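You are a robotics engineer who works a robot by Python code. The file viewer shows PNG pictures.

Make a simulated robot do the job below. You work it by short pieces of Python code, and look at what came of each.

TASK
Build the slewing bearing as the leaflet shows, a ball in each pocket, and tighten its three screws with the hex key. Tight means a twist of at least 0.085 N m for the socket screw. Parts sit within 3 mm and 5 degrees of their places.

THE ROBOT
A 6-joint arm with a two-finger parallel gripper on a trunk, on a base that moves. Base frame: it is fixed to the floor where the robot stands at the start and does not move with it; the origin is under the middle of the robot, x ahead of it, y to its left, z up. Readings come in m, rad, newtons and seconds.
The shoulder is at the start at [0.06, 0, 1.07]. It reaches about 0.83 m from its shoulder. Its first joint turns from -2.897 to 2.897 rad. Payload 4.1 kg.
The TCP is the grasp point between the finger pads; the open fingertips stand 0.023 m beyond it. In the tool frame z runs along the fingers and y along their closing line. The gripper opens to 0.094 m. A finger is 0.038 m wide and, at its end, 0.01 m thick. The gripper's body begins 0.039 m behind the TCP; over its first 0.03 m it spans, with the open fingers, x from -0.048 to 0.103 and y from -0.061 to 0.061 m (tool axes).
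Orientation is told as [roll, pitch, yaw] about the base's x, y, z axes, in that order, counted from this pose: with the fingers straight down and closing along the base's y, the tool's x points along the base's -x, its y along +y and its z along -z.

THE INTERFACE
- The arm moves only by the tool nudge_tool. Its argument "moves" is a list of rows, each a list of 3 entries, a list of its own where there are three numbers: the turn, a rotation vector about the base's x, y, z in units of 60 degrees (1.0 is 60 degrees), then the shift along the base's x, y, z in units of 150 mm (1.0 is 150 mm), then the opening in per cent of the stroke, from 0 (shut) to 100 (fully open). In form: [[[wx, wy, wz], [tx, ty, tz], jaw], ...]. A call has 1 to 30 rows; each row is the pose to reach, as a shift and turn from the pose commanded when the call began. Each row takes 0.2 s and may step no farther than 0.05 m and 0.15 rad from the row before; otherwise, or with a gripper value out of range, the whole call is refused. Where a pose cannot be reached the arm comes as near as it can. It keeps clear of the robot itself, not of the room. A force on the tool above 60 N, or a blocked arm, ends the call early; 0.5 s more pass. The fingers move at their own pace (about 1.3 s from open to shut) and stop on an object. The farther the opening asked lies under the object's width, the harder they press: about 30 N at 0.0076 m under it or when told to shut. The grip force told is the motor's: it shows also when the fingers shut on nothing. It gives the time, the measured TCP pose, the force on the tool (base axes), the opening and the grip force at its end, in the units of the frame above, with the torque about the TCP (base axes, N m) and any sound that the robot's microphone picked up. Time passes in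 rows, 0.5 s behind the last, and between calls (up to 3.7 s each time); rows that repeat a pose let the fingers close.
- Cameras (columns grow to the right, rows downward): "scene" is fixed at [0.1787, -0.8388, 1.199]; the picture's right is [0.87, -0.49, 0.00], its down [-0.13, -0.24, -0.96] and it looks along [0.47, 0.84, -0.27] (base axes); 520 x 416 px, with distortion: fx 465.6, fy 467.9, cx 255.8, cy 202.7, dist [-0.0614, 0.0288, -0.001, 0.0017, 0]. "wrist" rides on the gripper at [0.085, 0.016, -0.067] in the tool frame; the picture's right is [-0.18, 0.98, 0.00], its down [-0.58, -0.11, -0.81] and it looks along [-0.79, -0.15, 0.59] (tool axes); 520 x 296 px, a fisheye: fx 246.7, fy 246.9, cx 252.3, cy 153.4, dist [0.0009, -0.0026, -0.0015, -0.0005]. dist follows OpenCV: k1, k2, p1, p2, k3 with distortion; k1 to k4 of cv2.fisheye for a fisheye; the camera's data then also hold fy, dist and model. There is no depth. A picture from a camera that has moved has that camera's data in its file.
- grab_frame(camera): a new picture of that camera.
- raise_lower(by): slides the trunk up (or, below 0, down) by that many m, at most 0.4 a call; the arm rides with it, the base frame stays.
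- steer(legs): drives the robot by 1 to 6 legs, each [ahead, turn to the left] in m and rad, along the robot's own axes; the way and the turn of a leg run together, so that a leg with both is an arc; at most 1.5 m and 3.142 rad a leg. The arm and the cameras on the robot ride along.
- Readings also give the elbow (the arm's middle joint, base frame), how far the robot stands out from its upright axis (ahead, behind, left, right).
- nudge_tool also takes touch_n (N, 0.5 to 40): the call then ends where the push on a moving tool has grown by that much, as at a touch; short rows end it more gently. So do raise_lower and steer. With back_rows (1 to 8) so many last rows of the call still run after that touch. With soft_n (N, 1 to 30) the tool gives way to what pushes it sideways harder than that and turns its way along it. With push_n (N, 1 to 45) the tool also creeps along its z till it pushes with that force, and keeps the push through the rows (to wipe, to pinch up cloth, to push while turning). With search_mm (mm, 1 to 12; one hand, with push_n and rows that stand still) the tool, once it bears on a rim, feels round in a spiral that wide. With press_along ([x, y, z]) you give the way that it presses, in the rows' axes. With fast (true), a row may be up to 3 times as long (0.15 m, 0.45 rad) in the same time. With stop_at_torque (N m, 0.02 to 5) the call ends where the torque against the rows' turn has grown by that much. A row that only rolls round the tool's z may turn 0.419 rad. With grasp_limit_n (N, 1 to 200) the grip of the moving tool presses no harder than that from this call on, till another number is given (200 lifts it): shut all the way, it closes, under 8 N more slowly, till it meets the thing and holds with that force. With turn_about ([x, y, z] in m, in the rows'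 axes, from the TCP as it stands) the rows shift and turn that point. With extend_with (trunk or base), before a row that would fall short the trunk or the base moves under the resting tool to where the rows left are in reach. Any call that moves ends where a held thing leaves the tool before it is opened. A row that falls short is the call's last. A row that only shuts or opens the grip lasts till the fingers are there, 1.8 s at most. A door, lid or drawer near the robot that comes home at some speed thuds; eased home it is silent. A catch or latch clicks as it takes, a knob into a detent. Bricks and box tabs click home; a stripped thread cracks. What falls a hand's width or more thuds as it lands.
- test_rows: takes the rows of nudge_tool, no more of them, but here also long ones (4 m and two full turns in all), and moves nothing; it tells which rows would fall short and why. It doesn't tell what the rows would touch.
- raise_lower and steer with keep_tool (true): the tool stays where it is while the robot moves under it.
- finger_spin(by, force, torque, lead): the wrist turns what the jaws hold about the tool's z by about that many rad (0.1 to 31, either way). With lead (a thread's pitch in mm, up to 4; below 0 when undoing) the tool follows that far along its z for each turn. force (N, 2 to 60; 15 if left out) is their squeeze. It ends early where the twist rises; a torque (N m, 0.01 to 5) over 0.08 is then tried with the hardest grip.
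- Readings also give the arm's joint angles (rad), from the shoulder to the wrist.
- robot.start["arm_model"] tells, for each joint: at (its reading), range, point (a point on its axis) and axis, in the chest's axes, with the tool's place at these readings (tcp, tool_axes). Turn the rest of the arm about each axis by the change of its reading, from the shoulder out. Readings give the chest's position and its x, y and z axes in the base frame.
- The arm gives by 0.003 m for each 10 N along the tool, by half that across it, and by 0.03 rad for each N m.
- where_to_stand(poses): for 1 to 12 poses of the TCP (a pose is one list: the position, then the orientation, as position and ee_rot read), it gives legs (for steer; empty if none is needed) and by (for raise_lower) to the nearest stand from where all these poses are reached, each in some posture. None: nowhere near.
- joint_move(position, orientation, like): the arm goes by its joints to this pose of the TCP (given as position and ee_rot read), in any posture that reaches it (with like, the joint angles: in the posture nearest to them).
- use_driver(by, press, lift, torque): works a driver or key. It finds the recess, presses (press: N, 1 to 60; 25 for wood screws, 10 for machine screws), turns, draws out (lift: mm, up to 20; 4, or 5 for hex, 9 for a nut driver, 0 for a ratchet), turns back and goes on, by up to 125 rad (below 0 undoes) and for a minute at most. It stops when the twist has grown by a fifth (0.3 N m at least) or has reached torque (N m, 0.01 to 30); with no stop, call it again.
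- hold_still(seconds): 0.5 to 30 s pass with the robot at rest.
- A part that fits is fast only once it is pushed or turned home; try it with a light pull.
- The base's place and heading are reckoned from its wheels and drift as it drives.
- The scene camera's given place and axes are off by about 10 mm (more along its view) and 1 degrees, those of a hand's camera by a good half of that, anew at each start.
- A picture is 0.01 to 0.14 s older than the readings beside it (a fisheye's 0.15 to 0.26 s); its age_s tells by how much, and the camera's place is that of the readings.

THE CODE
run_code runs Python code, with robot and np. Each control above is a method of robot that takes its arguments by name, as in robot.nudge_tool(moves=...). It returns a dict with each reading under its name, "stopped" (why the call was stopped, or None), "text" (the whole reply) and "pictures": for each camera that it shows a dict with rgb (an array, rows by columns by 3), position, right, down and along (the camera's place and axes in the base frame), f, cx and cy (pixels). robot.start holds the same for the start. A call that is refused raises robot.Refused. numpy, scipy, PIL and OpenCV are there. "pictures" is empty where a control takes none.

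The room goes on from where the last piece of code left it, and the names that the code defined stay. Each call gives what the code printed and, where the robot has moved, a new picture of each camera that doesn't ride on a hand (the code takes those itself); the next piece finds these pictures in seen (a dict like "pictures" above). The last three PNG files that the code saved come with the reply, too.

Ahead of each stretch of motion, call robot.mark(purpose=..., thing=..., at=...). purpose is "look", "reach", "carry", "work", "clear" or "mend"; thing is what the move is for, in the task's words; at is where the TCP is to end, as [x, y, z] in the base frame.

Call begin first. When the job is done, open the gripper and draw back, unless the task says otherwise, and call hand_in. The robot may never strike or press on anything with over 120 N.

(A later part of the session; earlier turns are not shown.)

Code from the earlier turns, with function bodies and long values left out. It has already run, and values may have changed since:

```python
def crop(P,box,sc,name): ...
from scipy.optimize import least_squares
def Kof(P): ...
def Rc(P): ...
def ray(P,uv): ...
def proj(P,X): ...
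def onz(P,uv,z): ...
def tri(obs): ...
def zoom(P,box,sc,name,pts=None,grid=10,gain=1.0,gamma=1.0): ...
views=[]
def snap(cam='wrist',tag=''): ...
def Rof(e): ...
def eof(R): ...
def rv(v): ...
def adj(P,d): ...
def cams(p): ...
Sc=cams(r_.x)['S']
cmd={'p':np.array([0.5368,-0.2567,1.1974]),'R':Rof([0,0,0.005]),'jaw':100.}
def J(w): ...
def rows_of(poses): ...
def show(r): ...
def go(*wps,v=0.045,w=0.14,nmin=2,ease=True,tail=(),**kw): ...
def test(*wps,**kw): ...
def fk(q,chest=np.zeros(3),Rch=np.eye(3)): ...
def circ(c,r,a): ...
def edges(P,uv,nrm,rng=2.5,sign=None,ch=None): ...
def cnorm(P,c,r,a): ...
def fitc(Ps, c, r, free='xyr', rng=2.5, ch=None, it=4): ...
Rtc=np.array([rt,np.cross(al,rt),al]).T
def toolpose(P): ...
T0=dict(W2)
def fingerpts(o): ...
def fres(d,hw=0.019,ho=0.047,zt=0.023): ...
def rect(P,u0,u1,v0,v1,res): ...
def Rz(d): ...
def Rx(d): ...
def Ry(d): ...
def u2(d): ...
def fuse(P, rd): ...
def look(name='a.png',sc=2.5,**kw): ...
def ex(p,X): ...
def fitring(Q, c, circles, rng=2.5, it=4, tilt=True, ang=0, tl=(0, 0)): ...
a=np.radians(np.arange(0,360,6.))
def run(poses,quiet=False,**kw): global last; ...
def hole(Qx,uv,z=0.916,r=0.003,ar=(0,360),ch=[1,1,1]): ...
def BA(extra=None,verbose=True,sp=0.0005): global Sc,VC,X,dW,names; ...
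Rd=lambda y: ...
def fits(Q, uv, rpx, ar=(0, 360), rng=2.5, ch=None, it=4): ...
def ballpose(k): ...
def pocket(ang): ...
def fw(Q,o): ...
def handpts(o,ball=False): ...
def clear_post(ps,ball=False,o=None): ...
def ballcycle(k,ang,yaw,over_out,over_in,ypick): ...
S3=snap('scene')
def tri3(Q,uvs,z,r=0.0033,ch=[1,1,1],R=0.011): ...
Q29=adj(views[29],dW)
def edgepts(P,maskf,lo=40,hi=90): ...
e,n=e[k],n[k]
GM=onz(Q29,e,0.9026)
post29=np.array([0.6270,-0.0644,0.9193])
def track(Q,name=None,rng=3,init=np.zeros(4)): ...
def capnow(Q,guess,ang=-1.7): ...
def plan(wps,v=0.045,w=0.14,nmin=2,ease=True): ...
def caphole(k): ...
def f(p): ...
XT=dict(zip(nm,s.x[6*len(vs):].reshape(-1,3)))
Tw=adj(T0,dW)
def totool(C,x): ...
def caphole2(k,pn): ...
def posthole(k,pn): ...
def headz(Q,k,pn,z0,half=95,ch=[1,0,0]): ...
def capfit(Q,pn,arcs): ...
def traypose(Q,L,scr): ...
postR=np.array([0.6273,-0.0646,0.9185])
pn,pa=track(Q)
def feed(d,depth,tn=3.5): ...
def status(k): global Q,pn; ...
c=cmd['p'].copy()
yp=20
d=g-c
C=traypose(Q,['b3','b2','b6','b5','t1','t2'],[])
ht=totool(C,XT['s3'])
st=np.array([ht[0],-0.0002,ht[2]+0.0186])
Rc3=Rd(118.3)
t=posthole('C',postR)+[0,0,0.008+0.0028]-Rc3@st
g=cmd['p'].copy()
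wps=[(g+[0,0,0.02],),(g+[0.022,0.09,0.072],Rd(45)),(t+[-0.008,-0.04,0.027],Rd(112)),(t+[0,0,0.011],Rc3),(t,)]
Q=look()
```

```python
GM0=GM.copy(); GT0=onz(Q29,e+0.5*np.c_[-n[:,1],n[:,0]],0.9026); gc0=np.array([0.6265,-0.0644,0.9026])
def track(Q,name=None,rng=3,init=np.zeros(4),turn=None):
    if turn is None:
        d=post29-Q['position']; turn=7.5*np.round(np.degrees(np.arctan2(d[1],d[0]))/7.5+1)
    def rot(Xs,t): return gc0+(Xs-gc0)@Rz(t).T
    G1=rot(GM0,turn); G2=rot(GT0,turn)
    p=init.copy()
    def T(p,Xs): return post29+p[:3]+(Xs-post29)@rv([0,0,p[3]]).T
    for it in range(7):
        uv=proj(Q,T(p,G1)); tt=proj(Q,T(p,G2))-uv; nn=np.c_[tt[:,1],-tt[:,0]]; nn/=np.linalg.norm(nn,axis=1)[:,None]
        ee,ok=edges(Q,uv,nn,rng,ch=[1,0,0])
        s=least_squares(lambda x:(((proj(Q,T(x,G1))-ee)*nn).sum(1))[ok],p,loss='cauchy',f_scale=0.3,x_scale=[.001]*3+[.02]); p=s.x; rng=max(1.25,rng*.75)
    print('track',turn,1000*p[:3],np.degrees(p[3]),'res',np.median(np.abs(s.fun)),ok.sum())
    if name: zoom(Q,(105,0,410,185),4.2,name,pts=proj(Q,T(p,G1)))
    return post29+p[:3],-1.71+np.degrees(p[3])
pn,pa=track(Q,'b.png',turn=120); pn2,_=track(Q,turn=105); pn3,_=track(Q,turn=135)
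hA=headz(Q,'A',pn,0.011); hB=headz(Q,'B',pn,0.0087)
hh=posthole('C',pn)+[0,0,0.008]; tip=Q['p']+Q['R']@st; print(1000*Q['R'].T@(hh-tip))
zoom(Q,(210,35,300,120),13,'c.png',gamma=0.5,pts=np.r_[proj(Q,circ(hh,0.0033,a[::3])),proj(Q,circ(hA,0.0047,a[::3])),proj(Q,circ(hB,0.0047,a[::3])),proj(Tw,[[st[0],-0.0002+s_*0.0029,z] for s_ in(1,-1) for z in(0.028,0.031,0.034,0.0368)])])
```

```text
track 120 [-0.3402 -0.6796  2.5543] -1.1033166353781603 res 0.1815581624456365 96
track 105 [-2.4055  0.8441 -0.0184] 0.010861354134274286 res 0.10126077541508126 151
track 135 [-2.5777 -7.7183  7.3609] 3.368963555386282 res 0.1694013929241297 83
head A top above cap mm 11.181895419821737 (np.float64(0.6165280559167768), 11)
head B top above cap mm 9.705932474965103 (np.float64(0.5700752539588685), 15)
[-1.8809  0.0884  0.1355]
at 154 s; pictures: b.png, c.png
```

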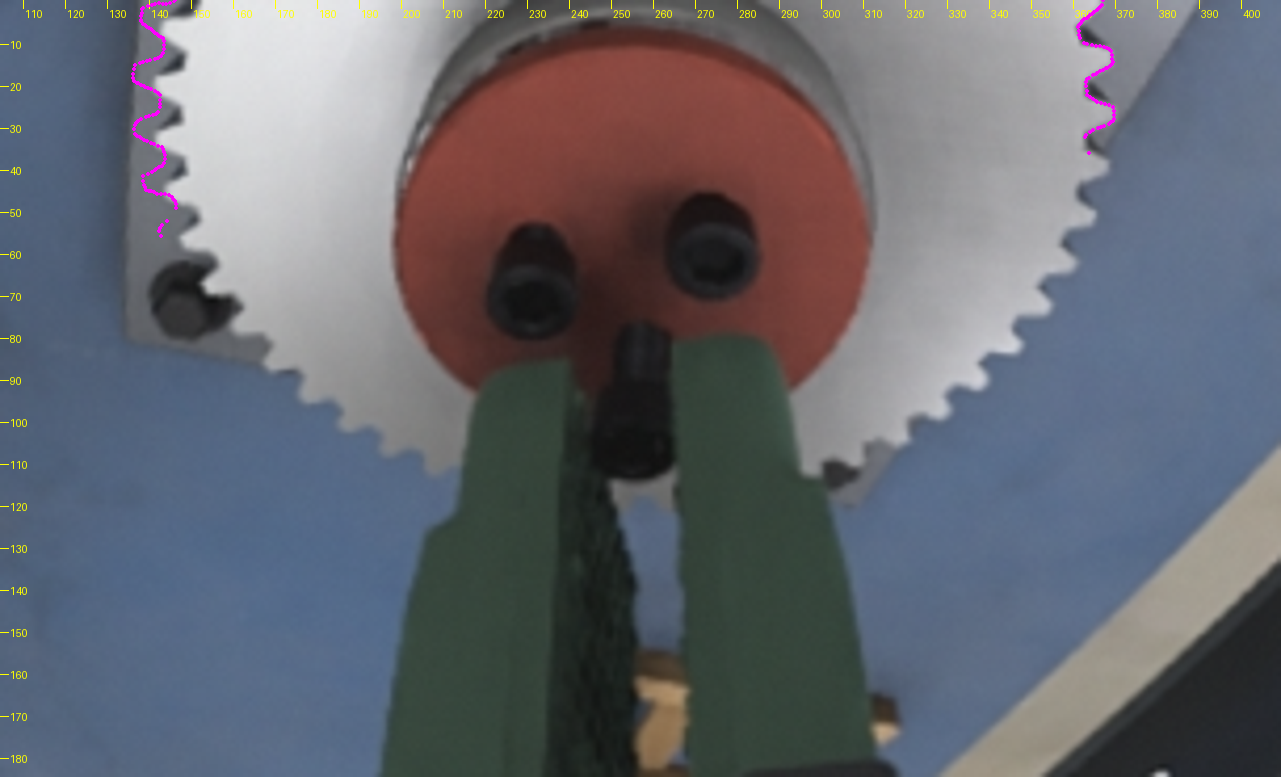

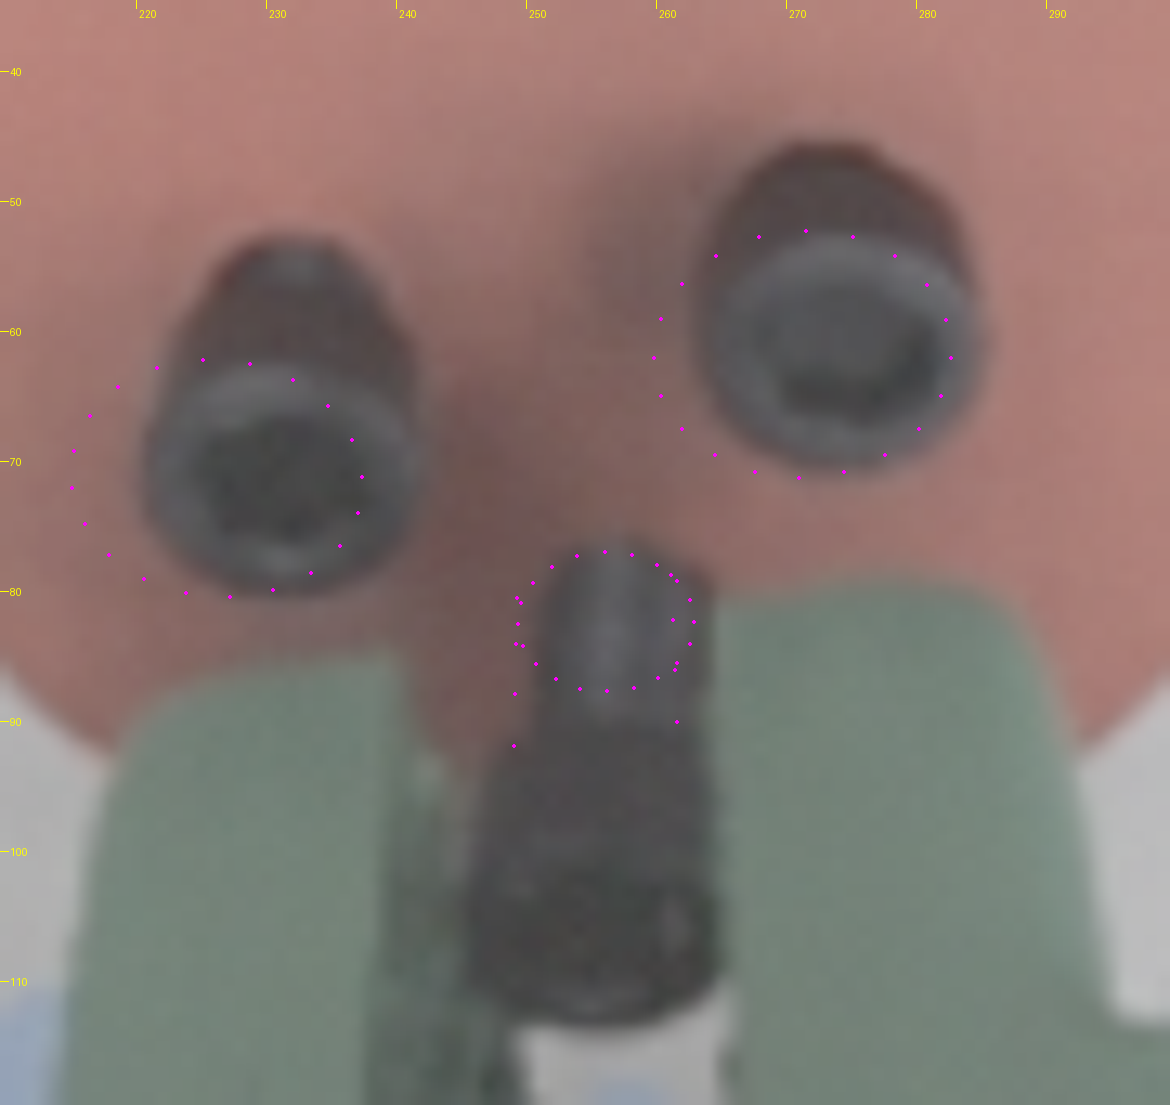

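```python
ini=np.array([-0.0024,0.0008,0,0])
pn,pa=track(Q,'b.png',turn=120,init=ini,rng=2); track(Q,turn=135,init=ini,rng=2)
hA=headz(Q,'A',pn,0.011); hB=headz(Q,'B',pn,0.0087)
st=np.array([0.0093,0.0007,0.0368])
hh=posthole('C',pn)+[0,0,0.008]; tip=Q['p']+Q['R']@st; print('tool axes',1000*Q['R'].T@(hh-tip),'base',1000*(hh-tip))
print(proj(Tw,st+[0.0027,0,0]),proj(Tw,[st[0]-0.0047,0,0.0182]))
zoom(Q,(210,35,300,120),13,'c.png',gamma=0.5,pts=np.r_[proj(Q,circ(hh,0.0033,a[::3])),proj(Q,circ(hA,0.0047,a[::3])),proj(Q,circ(hB,0.0047,a[::3]))])
```

```text
track 120 [-2.5147  0.8234 -0.0436] 0.009917473253373332 res 0.11348742352937312 171
track 135 [-2.5201  0.7942 -0.0057] -0.043086588427926696 res 0.12070251653197181 181
head A top above cap mm 11.19300217870845 (np.float64(0.04763862408599874), 48)
head B top above cap mm 9.158513441452582 (np.float64(0.07703989100738998), 48)
tool axes [-4.0241  0.4129  2.7363] base [-2.2388  3.3598 -2.7478]
[256.0695  75.2297] [257.9225 113.3152]
at 154 s; pictures: b.png, c.png
```

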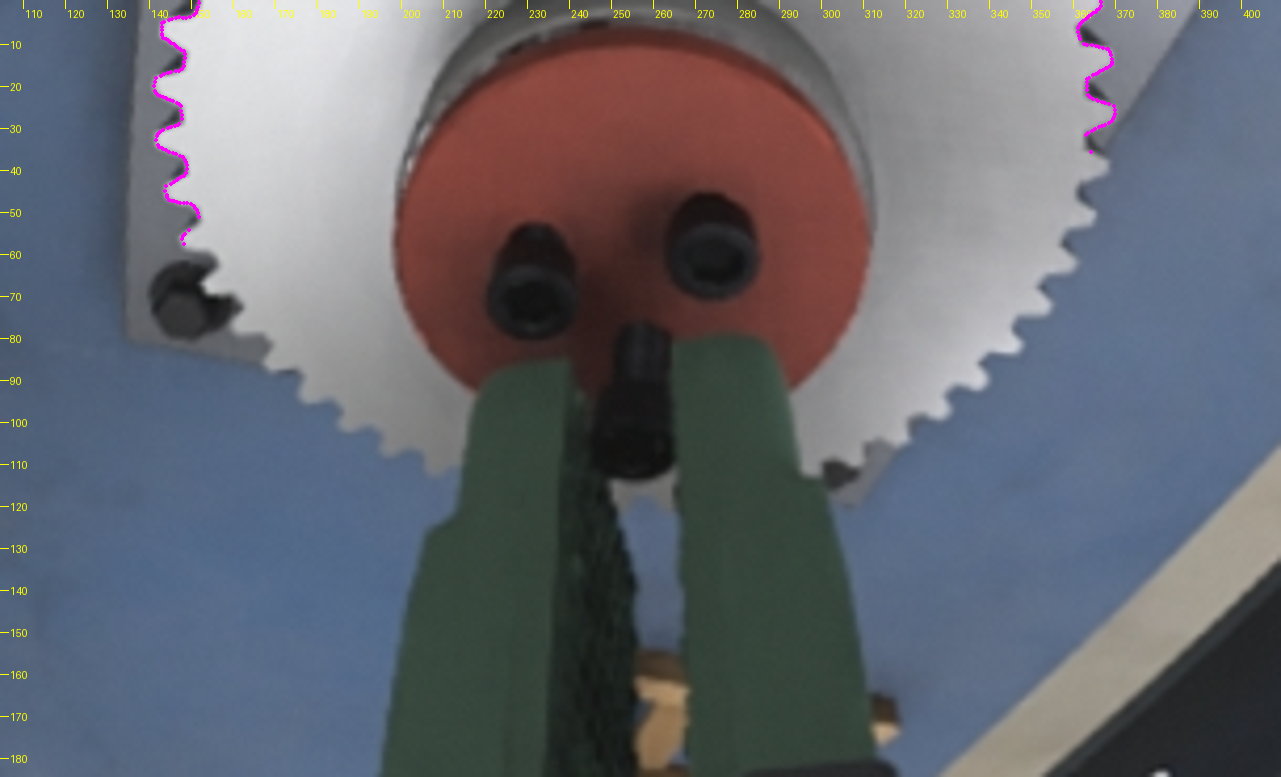

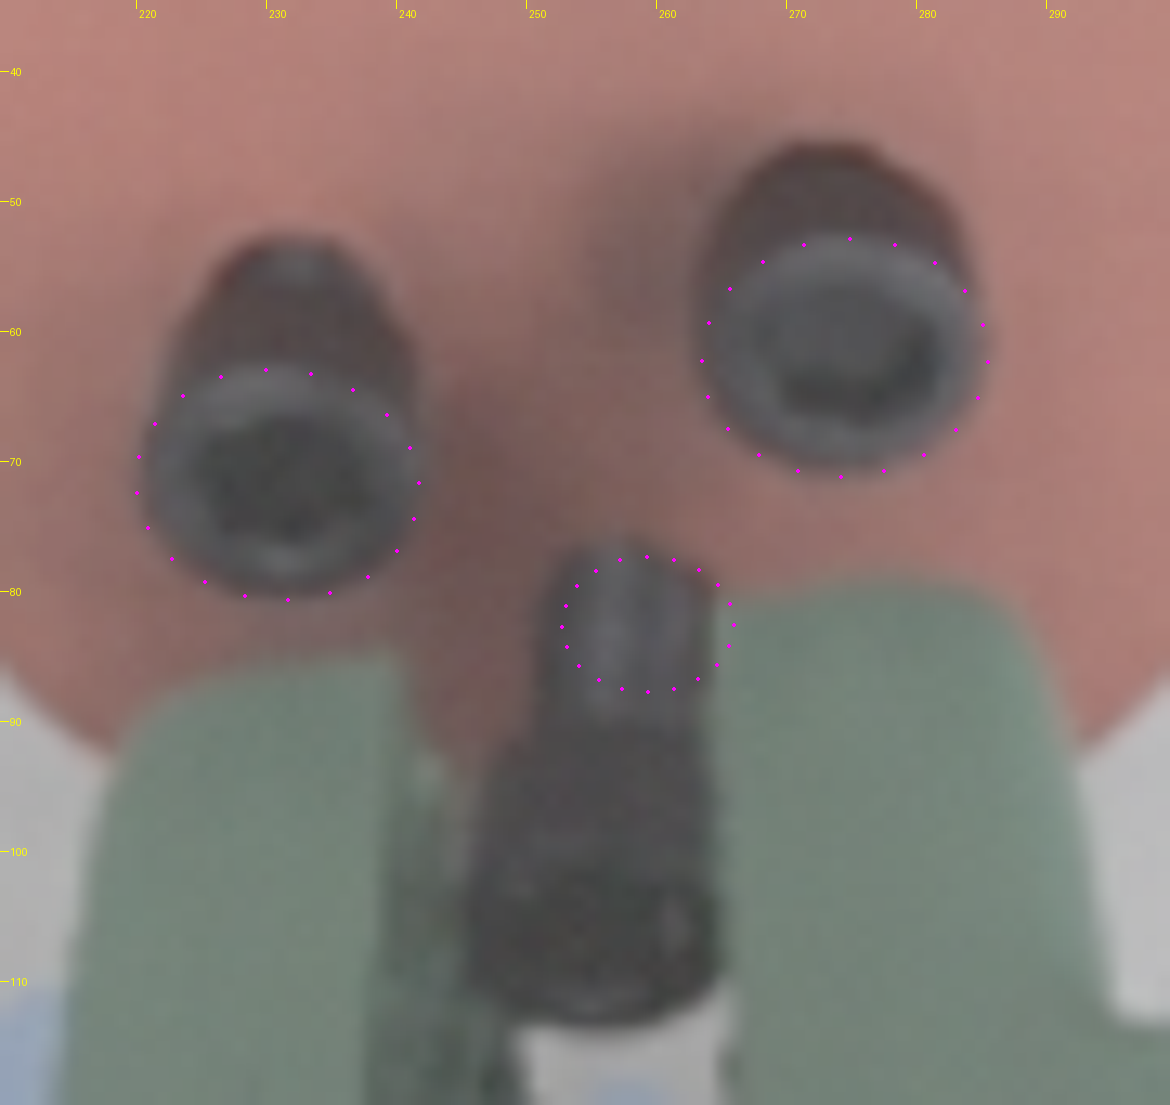

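```python
st=np.array([0.0089,0.0007,0.0368])
def status(k,turn=None,ini=np.zeros(4)):
    global Q,pn
    Q=look(None); pn,pa=track(Q,turn=turn,init=ini)
    tip=Q['p']+Q['R']@st; hh=posthole(k,pn)+[0,0,0.008]; print('hole - tip mm',1000*(hh-tip))
    u=proj(Q,hh).astype(int)
    zoom(Q,(u[0]-60,max(0,u[1]-50),u[0]+60,u[1]+50),10,'c.png',gamma=0.55,pts=np.r_[np.concatenate([proj(Q,circ(posthole(j,pn)+[0,0,0.008],0.0033,a[::3])) for j in 'ABC']),proj(Q,circ(pn+[0,0,0.0075],0.0265,a))])
    return hh-tip
d=hh-(Q['p']+Q['R']@st); d[2]=-0.0005; d*=0.9; c=cmd['p'].copy()
r=run([(c+d*u,cmd['R'],cmd['jaw']) for u in (0.7,0.97,1.0)])
dd=status('C',135,np.array([-0.002,0.0008,0,0]))
```

```text
t 154.9 stop None pos [0.6159, -0.0445, 0.9641] rot [-0.003, 0.001, 2.058] F [-0.4, 0.1, 0.5] T [0.02, -0.03, 0.01] open 0.009 gf 19.3
    {'joint angles': [0.129, 0.243, 0.0, 2.154, -0.002, 0.744, -2.182], "joints allow a turn about the tool's z of": [5.061, -0.698]} cmd [ 0.6156 -0.0439  0.9657] [0.     0.     2.0647]
view 49 tool [ 0.6156 -0.0446  0.9645] [ -0.1086   0.0941 117.9535] err vs cmd mm [ 0.0327 -0.6623 -1.1645] deg [-0.0318 -0.1401 -0.3464] spread [1.2554 0.3508 1.7132]
track 135 [-2.5455  2.2487 -0.188 ] -0.030232059306874937 res 0.09984151199090342 161
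hole - tip mm [ 0.0091  0.3377 -0.5988]
at 155 s; pictures: scene, c.png
```

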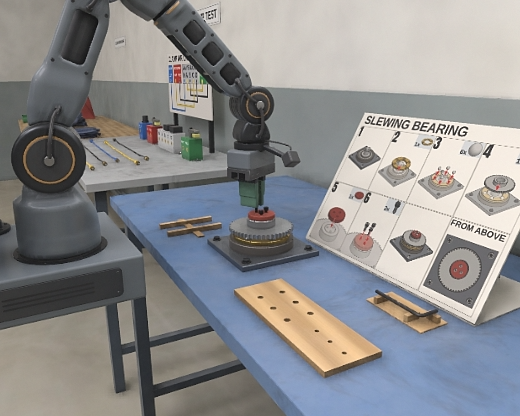

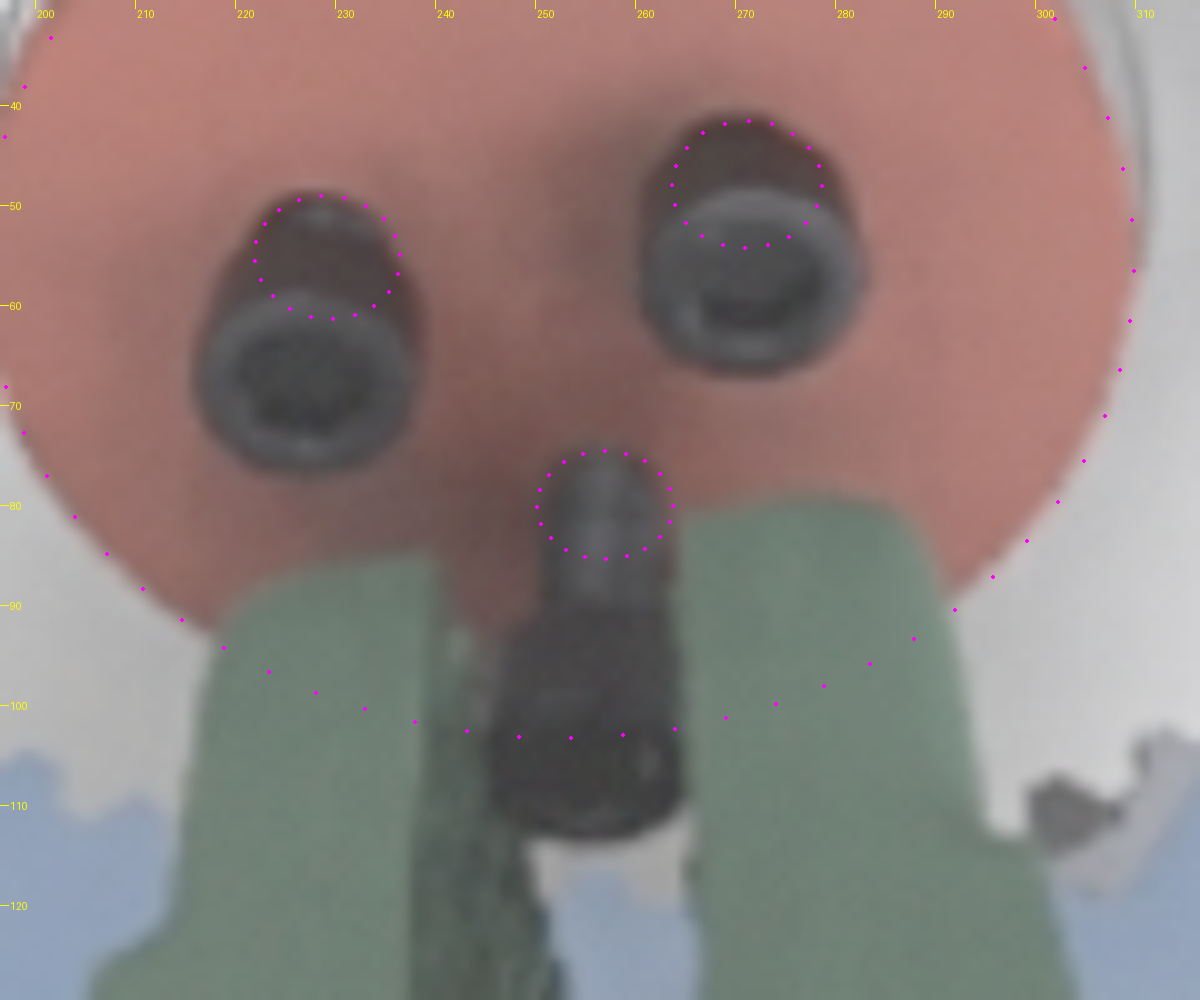

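```python
c=cmd['p'].copy(); ty=cmd['R'][:,1]
r=run([(c+[0,0,-z]+ty*0.04*z,cmd['R'],cmd['jaw']) for z in np.r_[0.0007,np.arange(0.002,0.0135,0.0017)]],touch_n=3.5)
dd=status('C',135,np.array([-0.0024,0.0015,0,0]))
```

```text
t 157.1 stop stopped in row 8: the force on the tool changed by as much as was asked; the commanded pose now lies on the row's line, as far along as the tool got pos [0.6154, -0.0464, 0.9554] rot [-0.002, 0.002, 2.056] F [0.6, -0.6, -0.4] T [0.03, -0.01, -0.02] open 0.009 gf 19.0
    {'joint angles': [0.131, 0.262, 0.0, 2.161, 0.0, 0.716, -2.182], "joints allow a turn about the tool's z of": [5.061, -0.698], 'stopped in row 8': "the force on the tool changed by as much as was asked; the commanded pose now lies on the row's line, as far along as the tool got"} cmd [ 0.6152 -0.0441  0.9561] [0.     0.     2.0647]
view 50 tool [ 0.6148 -0.0455  0.9558] [ -0.1117   0.1283 117.815 ] err vs cmd mm [-0.3734 -1.4241 -0.2853] deg [-0.0607 -0.1589 -0.4848] spread [1.0434 1.5979 1.6984]
track 135 [-2.5103  1.0772 -0.3777] -0.1134310289114473 res 0.13036957049838213 184
hole - tip mm [0.7955 0.1369 7.9004]
at 157 s; pictures: scene, c.png
```

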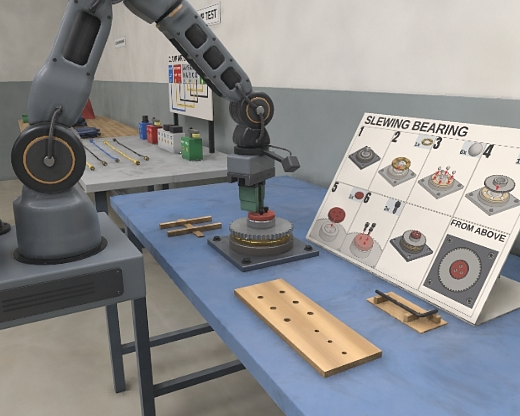

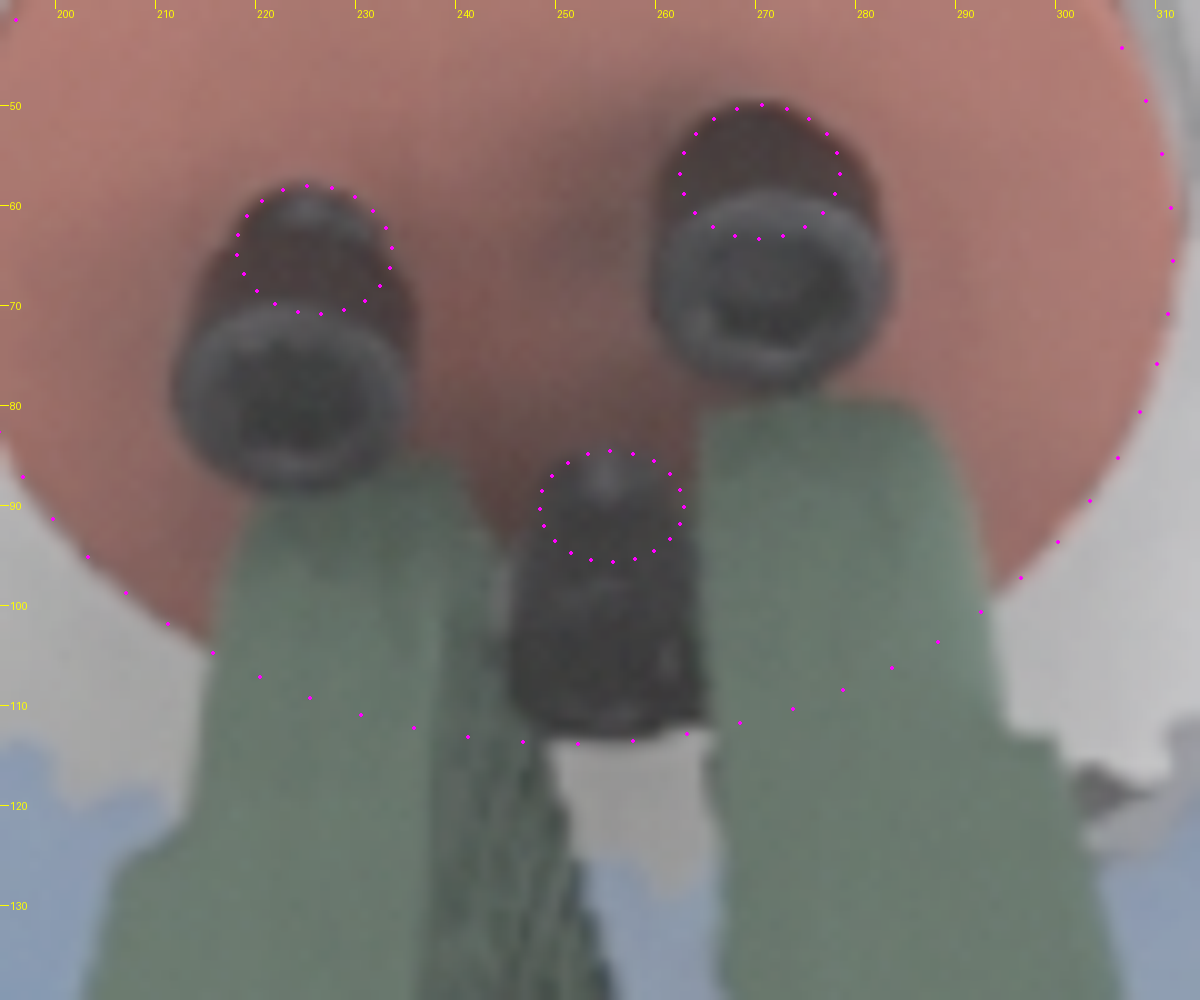

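```python
c=cmd['p'].copy()
robot.mark(purpose='clear',thing='screw',at=list(c+[0,0,0.018]))
r=run([(c,cmd['R'],J(0.0145))])
dd=status('C',135,np.array([-0.0024,0.0015,0,0])); headz(Q,'A',pn,0.011,half=70); headz(Q,'B',pn,0.009,half=70); headz(Q,'C',pn,0.011,half=80)
hov=np.array([0.670,-0.402,0.915]); d=hov-c; d[2]=0
wps=[(c+[0,0,0.018],None,J(0.0155)),(c+0.3*d+[-0.005,0,0.02],Rd(110),J(0.024)),(hov-0.04*d+[0,0,0.018],Rd(89),J(0.03)),(hov,)]
test(*wps)
robot.mark(purpose='reach',thing='hex key',at=[0.671,-0.405,0.885])
r=go(*wps)
Q=look(); Qk=Q
```

```text
t 157.6 stop None pos [0.6154, -0.0463, 0.9554] rot [-0.004, 0.002, 2.056] F [-0.3, -0.3, -0.5] T [-0.04, -0.01, 0.0] open 0.0149 gf 0.0
    {'mean force': [-0.23, 0.06, 0.2], 'joint angles': [0.131, 0.262, 0.0, 2.161, 0.0, 0.716, -2.182], "joints allow a turn about the tool's z of": [5.061, -0.698]} cmd [ 0.6152 -0.0441  0.9561] [0.     0.     2.0647]
view 51 tool [ 0.6148 -0.0455  0.9558] [ -0.1579   0.1258 117.8121] err vs cmd mm [-0.3957 -1.3507 -0.3083] deg [-0.0367 -0.1985 -0.4877] spread [1.1102 1.5294 1.777 ]
track 135 [-2.52    1.1643 -0.4265] -0.09497425109757236 res 0.1170446709588785 184
hole - tip mm [0.783  0.1355 7.8755]
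head A top above cap mm 11.139058605418201 (np.float64(0.07900521999043153), 26)
head B top above cap mm 9.452023729300658 (np.float64(0.19282340258835443), 27)
head C top above cap mm 10.993013822876437 (np.float64(0.11741129313022491), 32)
every row is in reach
t 160.8 stop None pos [0.6692, -0.4009, 0.9149] rot [-0.006, -0.003, 1.548] F [-0.9, -0.1, -0.8] T [0.0, 0.04, -0.03] open 0.0302 gf 0.1
    {'joint angles': [0.775, 0.922, 0.0, 1.178, 0.009, 1.04, -2.323], "joints allow a turn about the tool's z of": [5.236, -0.698]} cmd [ 0.67  -0.402  0.915] [0.     0.     1.5533]
view 52 tool [ 0.6698 -0.402   0.9143] [-0.3423 -0.2186 88.7268] err vs cmd mm [-0.2033 -0.0068 -0.7289] deg [ 0.2118 -0.3466 -0.2738] spread [1.3064 2.0166 2.88  ]
at 161 s; pictures: scene, c.png, a.png
```

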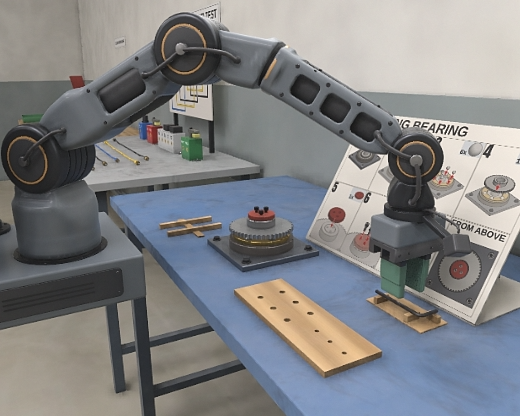

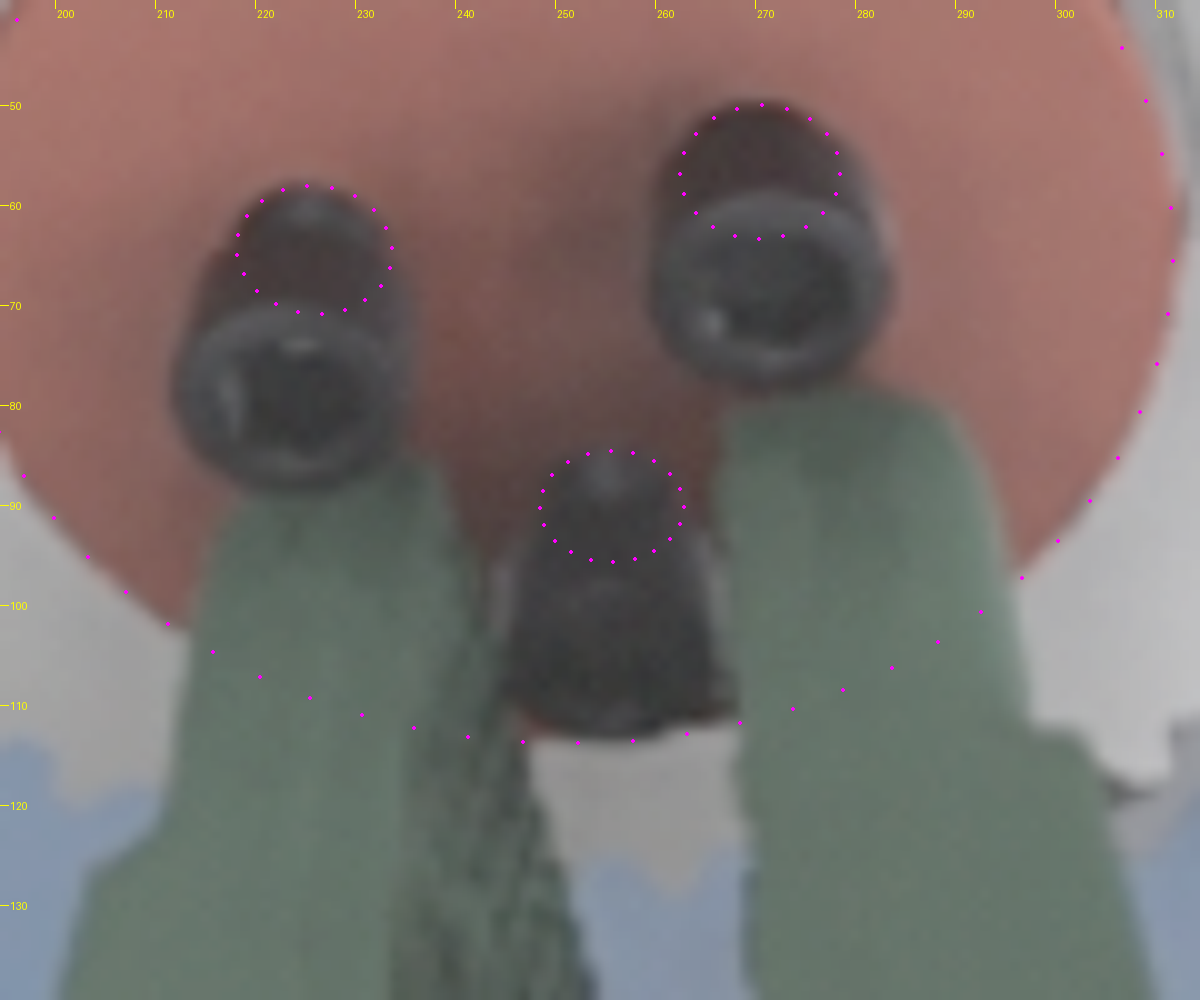

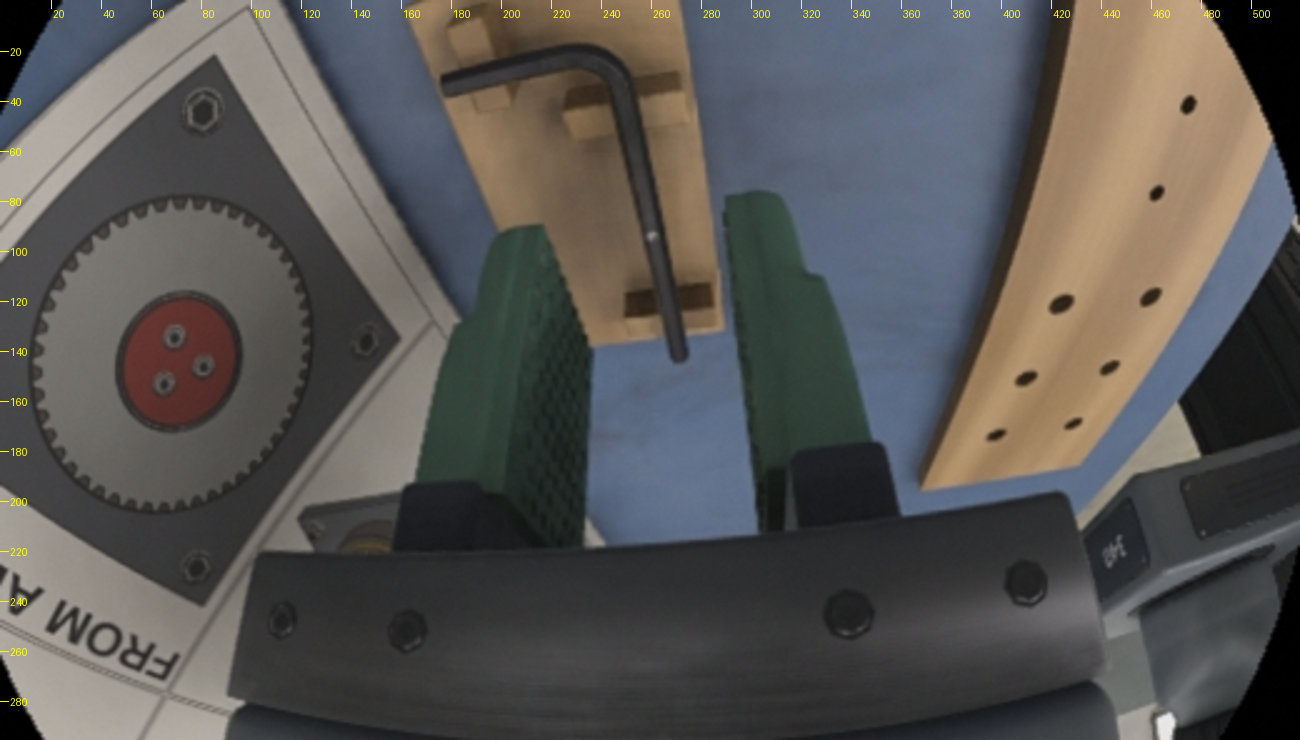

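```python
zoom(Q,(160,0,300,155),7.5,'a.png',gamma=0.55)
Q38=adj(views[38],dW); zoom(Q38,(15,112,85,162),14,'b.png',gamma=0.7)
C=traypose(Q,['b3','b2','b1','b6','b5','b4','t1','t2'],[])
```

```text
tray pose corr [ 0.7253 -2.7986 -0.679 ] [-3.2452 -0.0554 -0.0102] 3.625077869268493
at 161 s; pictures: a.png, b.png
```

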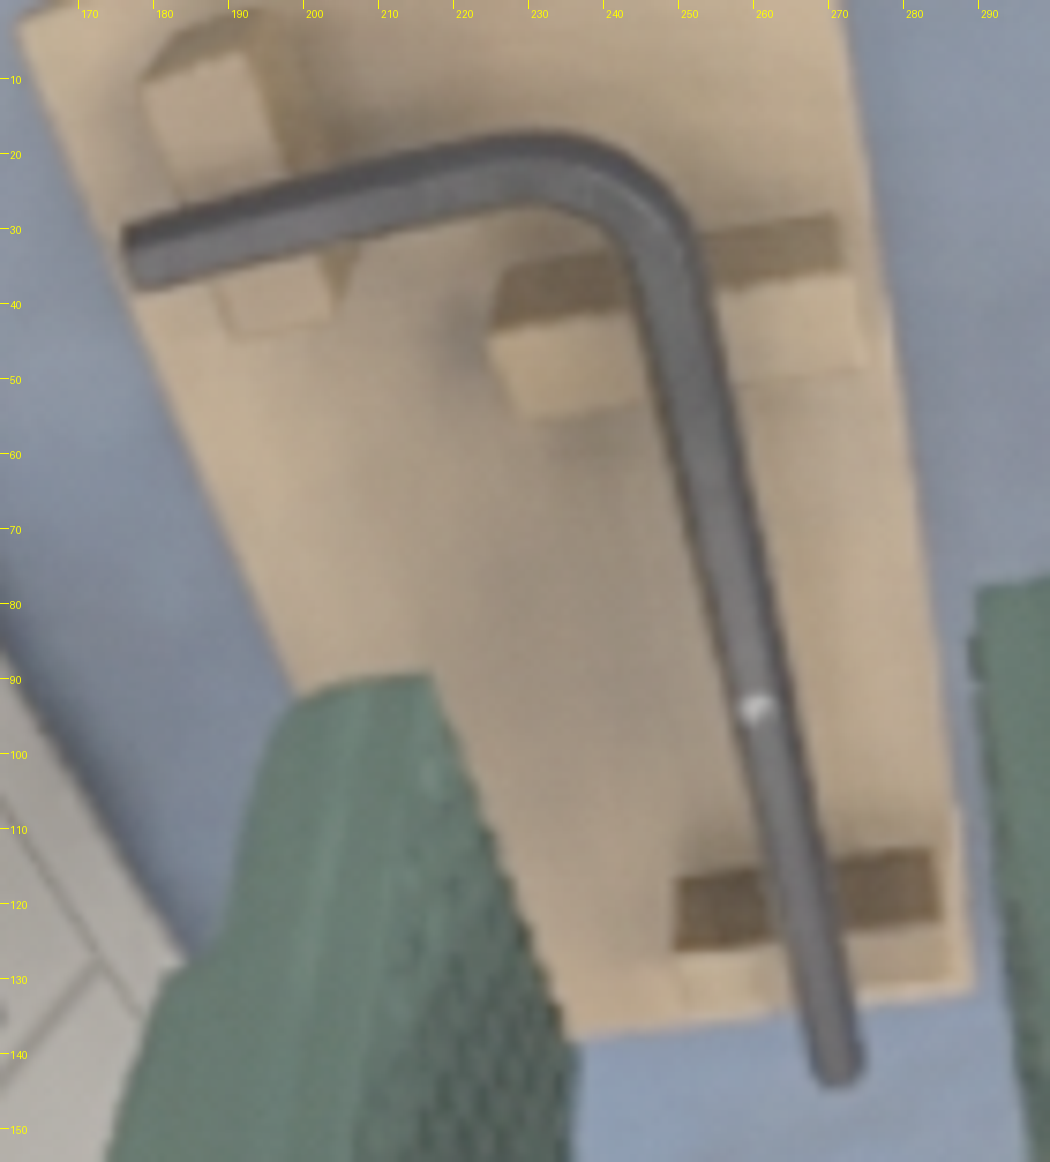

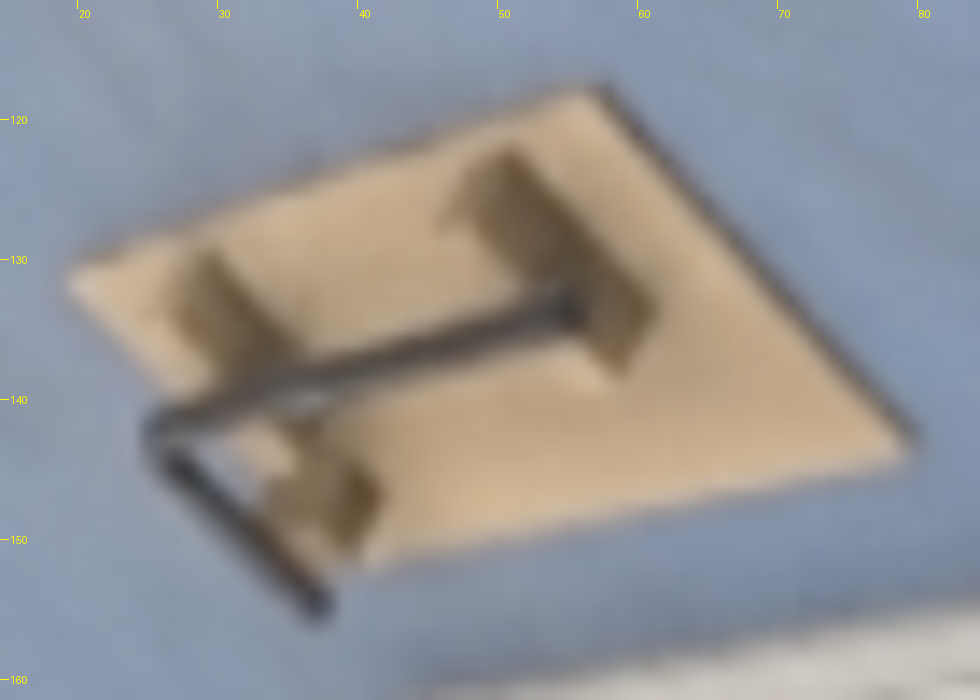

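```python
L={14:[(218.7,103.8),(194.8,48),(269.8,66)],16:[(274.8,95),(211,72),(273,35)],18:[(149.5,105.3),(156.7,57),(205.5,96.5)],20:[(356.3,85),(290.7,92),(323,36)],29:[(261,140),(232,116.5),(279.3,111)]}
D=[]
for i,uvs in L.items():
    P=adj(views[i],dW); _,cs_,an,_=tri3(P,uvs,0.9185,0.003); D.append((P['R'],cs_,i))
for i,dx in [(34,(0.27,-0.13,-0.52)),(38,(-0.21,0.47,-1.5)),(41,(0.08,-0.23,-0.4)),(45,(0.78,0,-0.54)),(48,(-2.5,0.8,0)),(49,(-2.55,2.25,-0.19)),(50,(-2.5,1.1,-0.38))]:
    D.append((views[i]['R'],post29+np.array(dx)/1000,i))
s=least_squares(lambda p:np.ravel([(c_+R_@[p[2],p[3],0])[:2]-p[:2] for R_,c_,_ in D])*1000,[0.626,-0.064,0,0],x_scale=0.001)
print(s.x*1000); print(np.c_[[i for _,_,i in D],[np.degrees(eof(R_)[2]) for R_,_,_ in D],s.fun.reshape(-1,2),[c_[2] for _,c_,_ in D]])
ks=tri([(C,(177.3,34.2)),(Q38,(37.5,154.8)),(Sc,(436.5,310.4))]); kl=tri([(C,(271.2,142)),(Q38,(55.7,133.3)),(Sc,(376,290.5))]); print(ks,kl)
```

```text
at z [ 0.6275 -0.0638  0.9185] [11.0786 11.0833 11.0979] [  -1.6637 -121.5628  118.3661] hole r [3.1529 3.1505 3.1686] | scaled [ 0.6272 -0.0638  0.9189] angle -1.6201319584407623
at z [ 0.6267 -0.065   0.9185] [11.0013 11.0369 10.997 ] [  -1.533  -121.6662  118.2394] hole r [3.1136 3.1342 3.1513] | scaled [ 0.6266 -0.065   0.9186] angle -1.6532859485762605
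at z [ 0.6259 -0.0621  0.9185] [10.9426 10.9489 10.9721] [  -1.7657 -121.6061  118.2856] hole r [3.0764 3.0995 3.0899] | scaled [ 0.6261 -0.062   0.9183] angle -1.6954053118665657
at z [ 0.6259 -0.0662  0.9185] [10.9625 11.0068 10.958 ] [  -1.4834 -121.6443  118.2357] hole r [3.1091 3.1175 3.1126] | scaled [ 0.626  -0.0663  0.9184] angle -1.6306759409389466
at z [ 0.6278 -0.0646  0.9185] [11.0983 11.1541 11.1384] [  -1.6668 -121.5947  118.121 ] hole r [3.0552 3.1137 3.1031] | scaled [ 0.627  -0.0644  0.9193] angle -1.7134824174153584
[625.3022 -64.4282   1.8414  -0.0275]
[[ 14.      26.7974   0.3056  -0.2396   0.9189]
 [ 16.     -24.8737  -0.3646   0.2082   0.9186]
 [ 18.      61.8756  -0.0616   0.7604   0.9183]
 [ 20.     -62.0906  -0.2347  -0.2246   0.9184]
 [ 29.       0.18    -0.1906  -0.0159   0.9193]
 [ 34.      -0.2993   0.1263  -0.1197   0.9188]
 [ 38.       0.1198  -0.3535   0.4669   0.9178]
 [ 41.       0.1265  -0.0635  -0.2333   0.9189]
 [ 45.      -0.1922   0.6363   0.0069   0.9188]
 [ 48.     117.8996   0.0837  -0.7862   0.9193]
 [ 49.     117.9535   0.0352   0.6646   0.9191]
 [ 50.     117.815    0.0813  -0.4876   0.9189]]
(array([ 0.7036, -0.4413,  0.862 ]), [array([ 1.2, -1.2]), array([0.3, 0.5]), array([-0.1, -0. ])]) (array([ 0.6731, -0.3474,  0.8621]), [array([ 0.2, -1. ]), array([0.1, 0.6]), array([-0.3, -0.1])])
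at 161 s; pictures: none, as the robot has not moved
```

```python
dW_old=dW.copy(); dW=dW.copy(); dW[:3]+=Rtc.T@[0.00184,0,0]; Tw=adj(T0,dW)
sh=np.array([-0.00184,0,0]); GM0=GM0+sh; GT0=GT0+sh; gc0=gc0+sh; post29=post29+sh; XT={k:v+sh for k,v in XT.items()}
postT=np.array([0.6253,-0.0644,0.9188])
Q=adj(views[52],dW); C=traypose(Q,['b3','b2','b1','b6','b5','b4','t1','t2'],[]); Q38=adj(views[38],dW)
print(tri([(C,(177.3,34.2)),(Q38,(37.5,154.8))]),tri([(C,(271.2,142)),(Q38,(55.7,133.3))]))
zk=0.8635
for nme,uv in dict(short=(177,34.2),s2=(220,24),l1=(250.3,44),l2=(259,86),long=(271.3,142.7)).items(): print(nme,onz(Q,uv,zk))
print('width',np.linalg.norm(onz(Q,(245,44),zk)-onz(Q,(255.7,43),zk)))
for nme,uv in dict(b2a=(224.7,44),b2b=(273,36),b2c=(228.5,55.3),b1a=(249.5,126.3),b1b=(285,122.5),b3a=(178.5,10),b3b=(192.3,6.5),b3c=(204,42)).items(): print(nme,onz(Q,uv,zk-0.0025))
print('block height',[(z,proj(Q,onz(Q,(249.5,126.3),zk-0.0025)-[0,0,z])) for z in(0.008,0.010,0.012)])
Q5=adj(views[5],dW); P=adj(views[20],dW); P2=adj(views[19],dW)
zoom(P2,(0,0,260,200),4,'a.png'); 
for uv in [(100,2),(60,38),(30,88),(12,130)]: print(onz(P2,uv,0.8485))
for uv in [(160,262),(200,314),(240,366),(275,411)]: print('S',onz(Sc,uv,0.847))
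zoom(S3,(200,320,330,416),8,'b.png')
```

```text
tray pose corr [-0.9636 -0.9621 -0.6168] [-2.9869  0.2009 -0.0117] 2.957266015107823
(array([ 0.7017, -0.4412,  0.862 ]), [array([ 1.5, -1.1]), array([0.3, 0.5])]) (array([ 0.671 , -0.3468,  0.8622]), [array([ 0.8, -0.5]), array([0.2, 0.4])])
short [ 0.7033 -0.4407  0.8635]
s2 [ 0.6811 -0.4399  0.8635]
l1 [ 0.6698 -0.4256  0.8635]
l2 [ 0.671  -0.3982  0.8635]
long [ 0.6725 -0.3463  0.8635]
width 0.005304268191869049
b2a [ 0.6827 -0.4273  0.861 ]
b2b [ 0.6581 -0.4266  0.861 ]
b2c [ 0.6827 -0.4202  0.861 ]
b1a [ 0.6845 -0.3638  0.861 ]
b1b [ 0.6604 -0.3626  0.861 ]
b3a [ 0.6986 -0.4521  0.861 ]
b3b [ 0.6916 -0.4516  0.861 ]
b3c [ 0.6926 -0.4312  0.861 ]
block height [(0.008, array([249.6856, 117.8765])), (0.01, array([249.7306, 115.8545])), (0.012, array([249.775, 113.865]))]
[ 0.4248 -0.3284  0.8485]
[ 0.4192 -0.36    0.8485]
[ 0.4175 -0.4117  0.8485]
[ 0.4163 -0.4823  0.8485]
S [ 0.4236 -0.0261  0.847 ]
S [ 0.4115 -0.2515  0.847 ]
S [ 0.4033 -0.3968  0.847 ]
S [ 0.3983 -0.4871  0.847 ]
at 161 s; pictures: a.png, b.png
```

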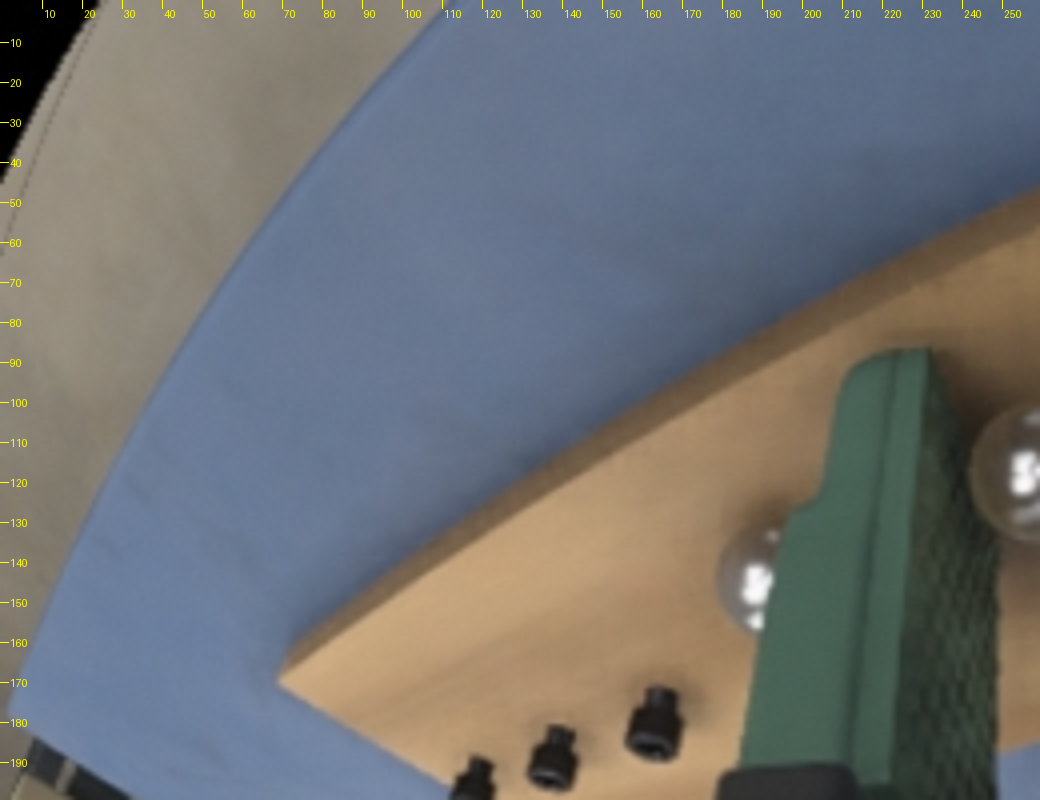

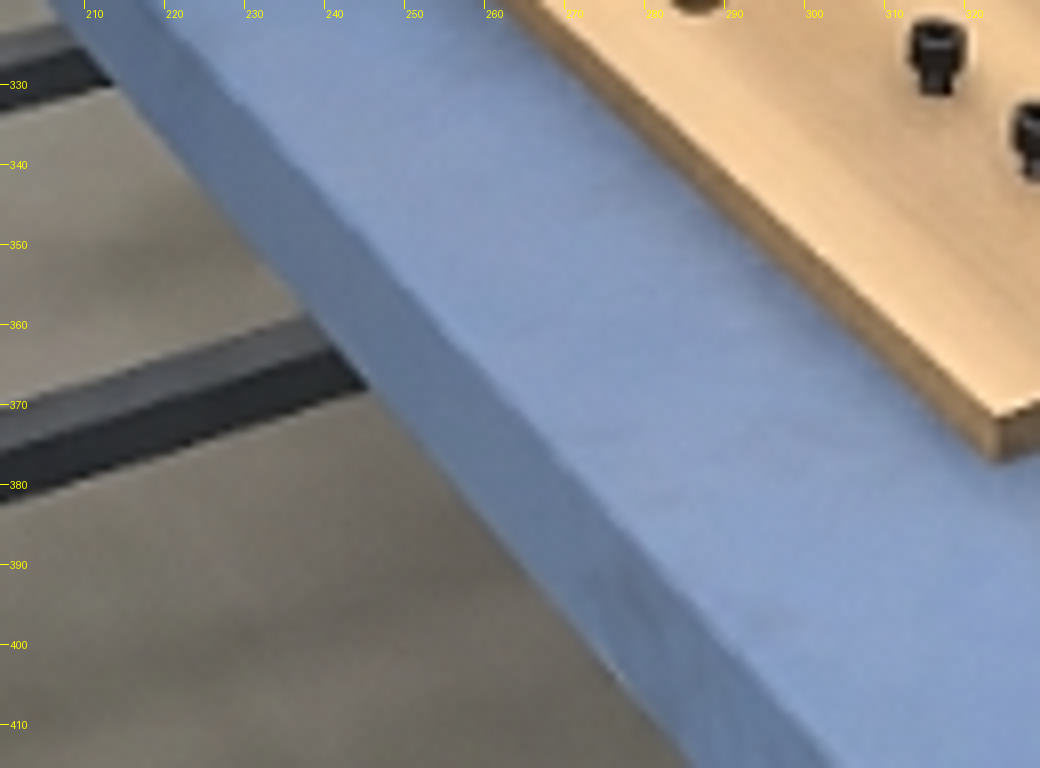

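```python
for uv in [(109.5,2),(70,45),(40,92),(12,148),(2,175)]: print(onz(P2,uv,0.8485))
for uv in [(225,329),(251,356),(280,389),(300,412)]: print('S',onz(Sc,uv,0.847))
g=np.array([0.6711,-0.395,0.884]); Rk=Rd(88.2)
robot.mark(purpose='reach',thing='hex key',at=list(g))
r=go((g+[0,0,0.012],Rk,J(0.02)),(g,None,J(0.016)),v=0.015,ease=2,tail=[0])
Q=look(); Qk2=Q
```

```text
[ 0.4282 -0.3251  0.8485]
[ 0.4261 -0.3589  0.8485]
[ 0.4254 -0.4079  0.8485]
[ 0.4224 -0.5183  0.8485]
[ 0.4199 -0.6288  0.8485]
S [ 0.4254 -0.3088  0.847 ]
S [ 0.4255 -0.3849  0.847 ]
S [ 0.4226 -0.4588  0.847 ]
S [ 0.4206 -0.5018  0.847 ]
t 162.4 stop None pos [0.6718, -0.3957, 0.8843] rot [-0.005, -0.003, 1.532] F [0.4, 0.5, -0.5] T [-0.02, 0.04, -0.04] open 0.0048 gf 30.4
    {'joint angles': [0.764, 0.963, 0.0, 1.201, 0.009, 0.977, -2.295], "joints allow a turn about the tool's z of": [5.236, -0.698]} cmd [ 0.6711 -0.395   0.884 ] [0.     0.     1.5394]
view 53 tool [ 0.6718 -0.3953  0.8842] [-0.292 -0.217 87.766] err vs cmd mm [ 0.7001 -0.3296  0.246 ] deg [ 0.2066 -0.2995 -0.4345] spread [0.3867 0.7205 0.9404]
at 162 s; pictures: scene, a.png
```

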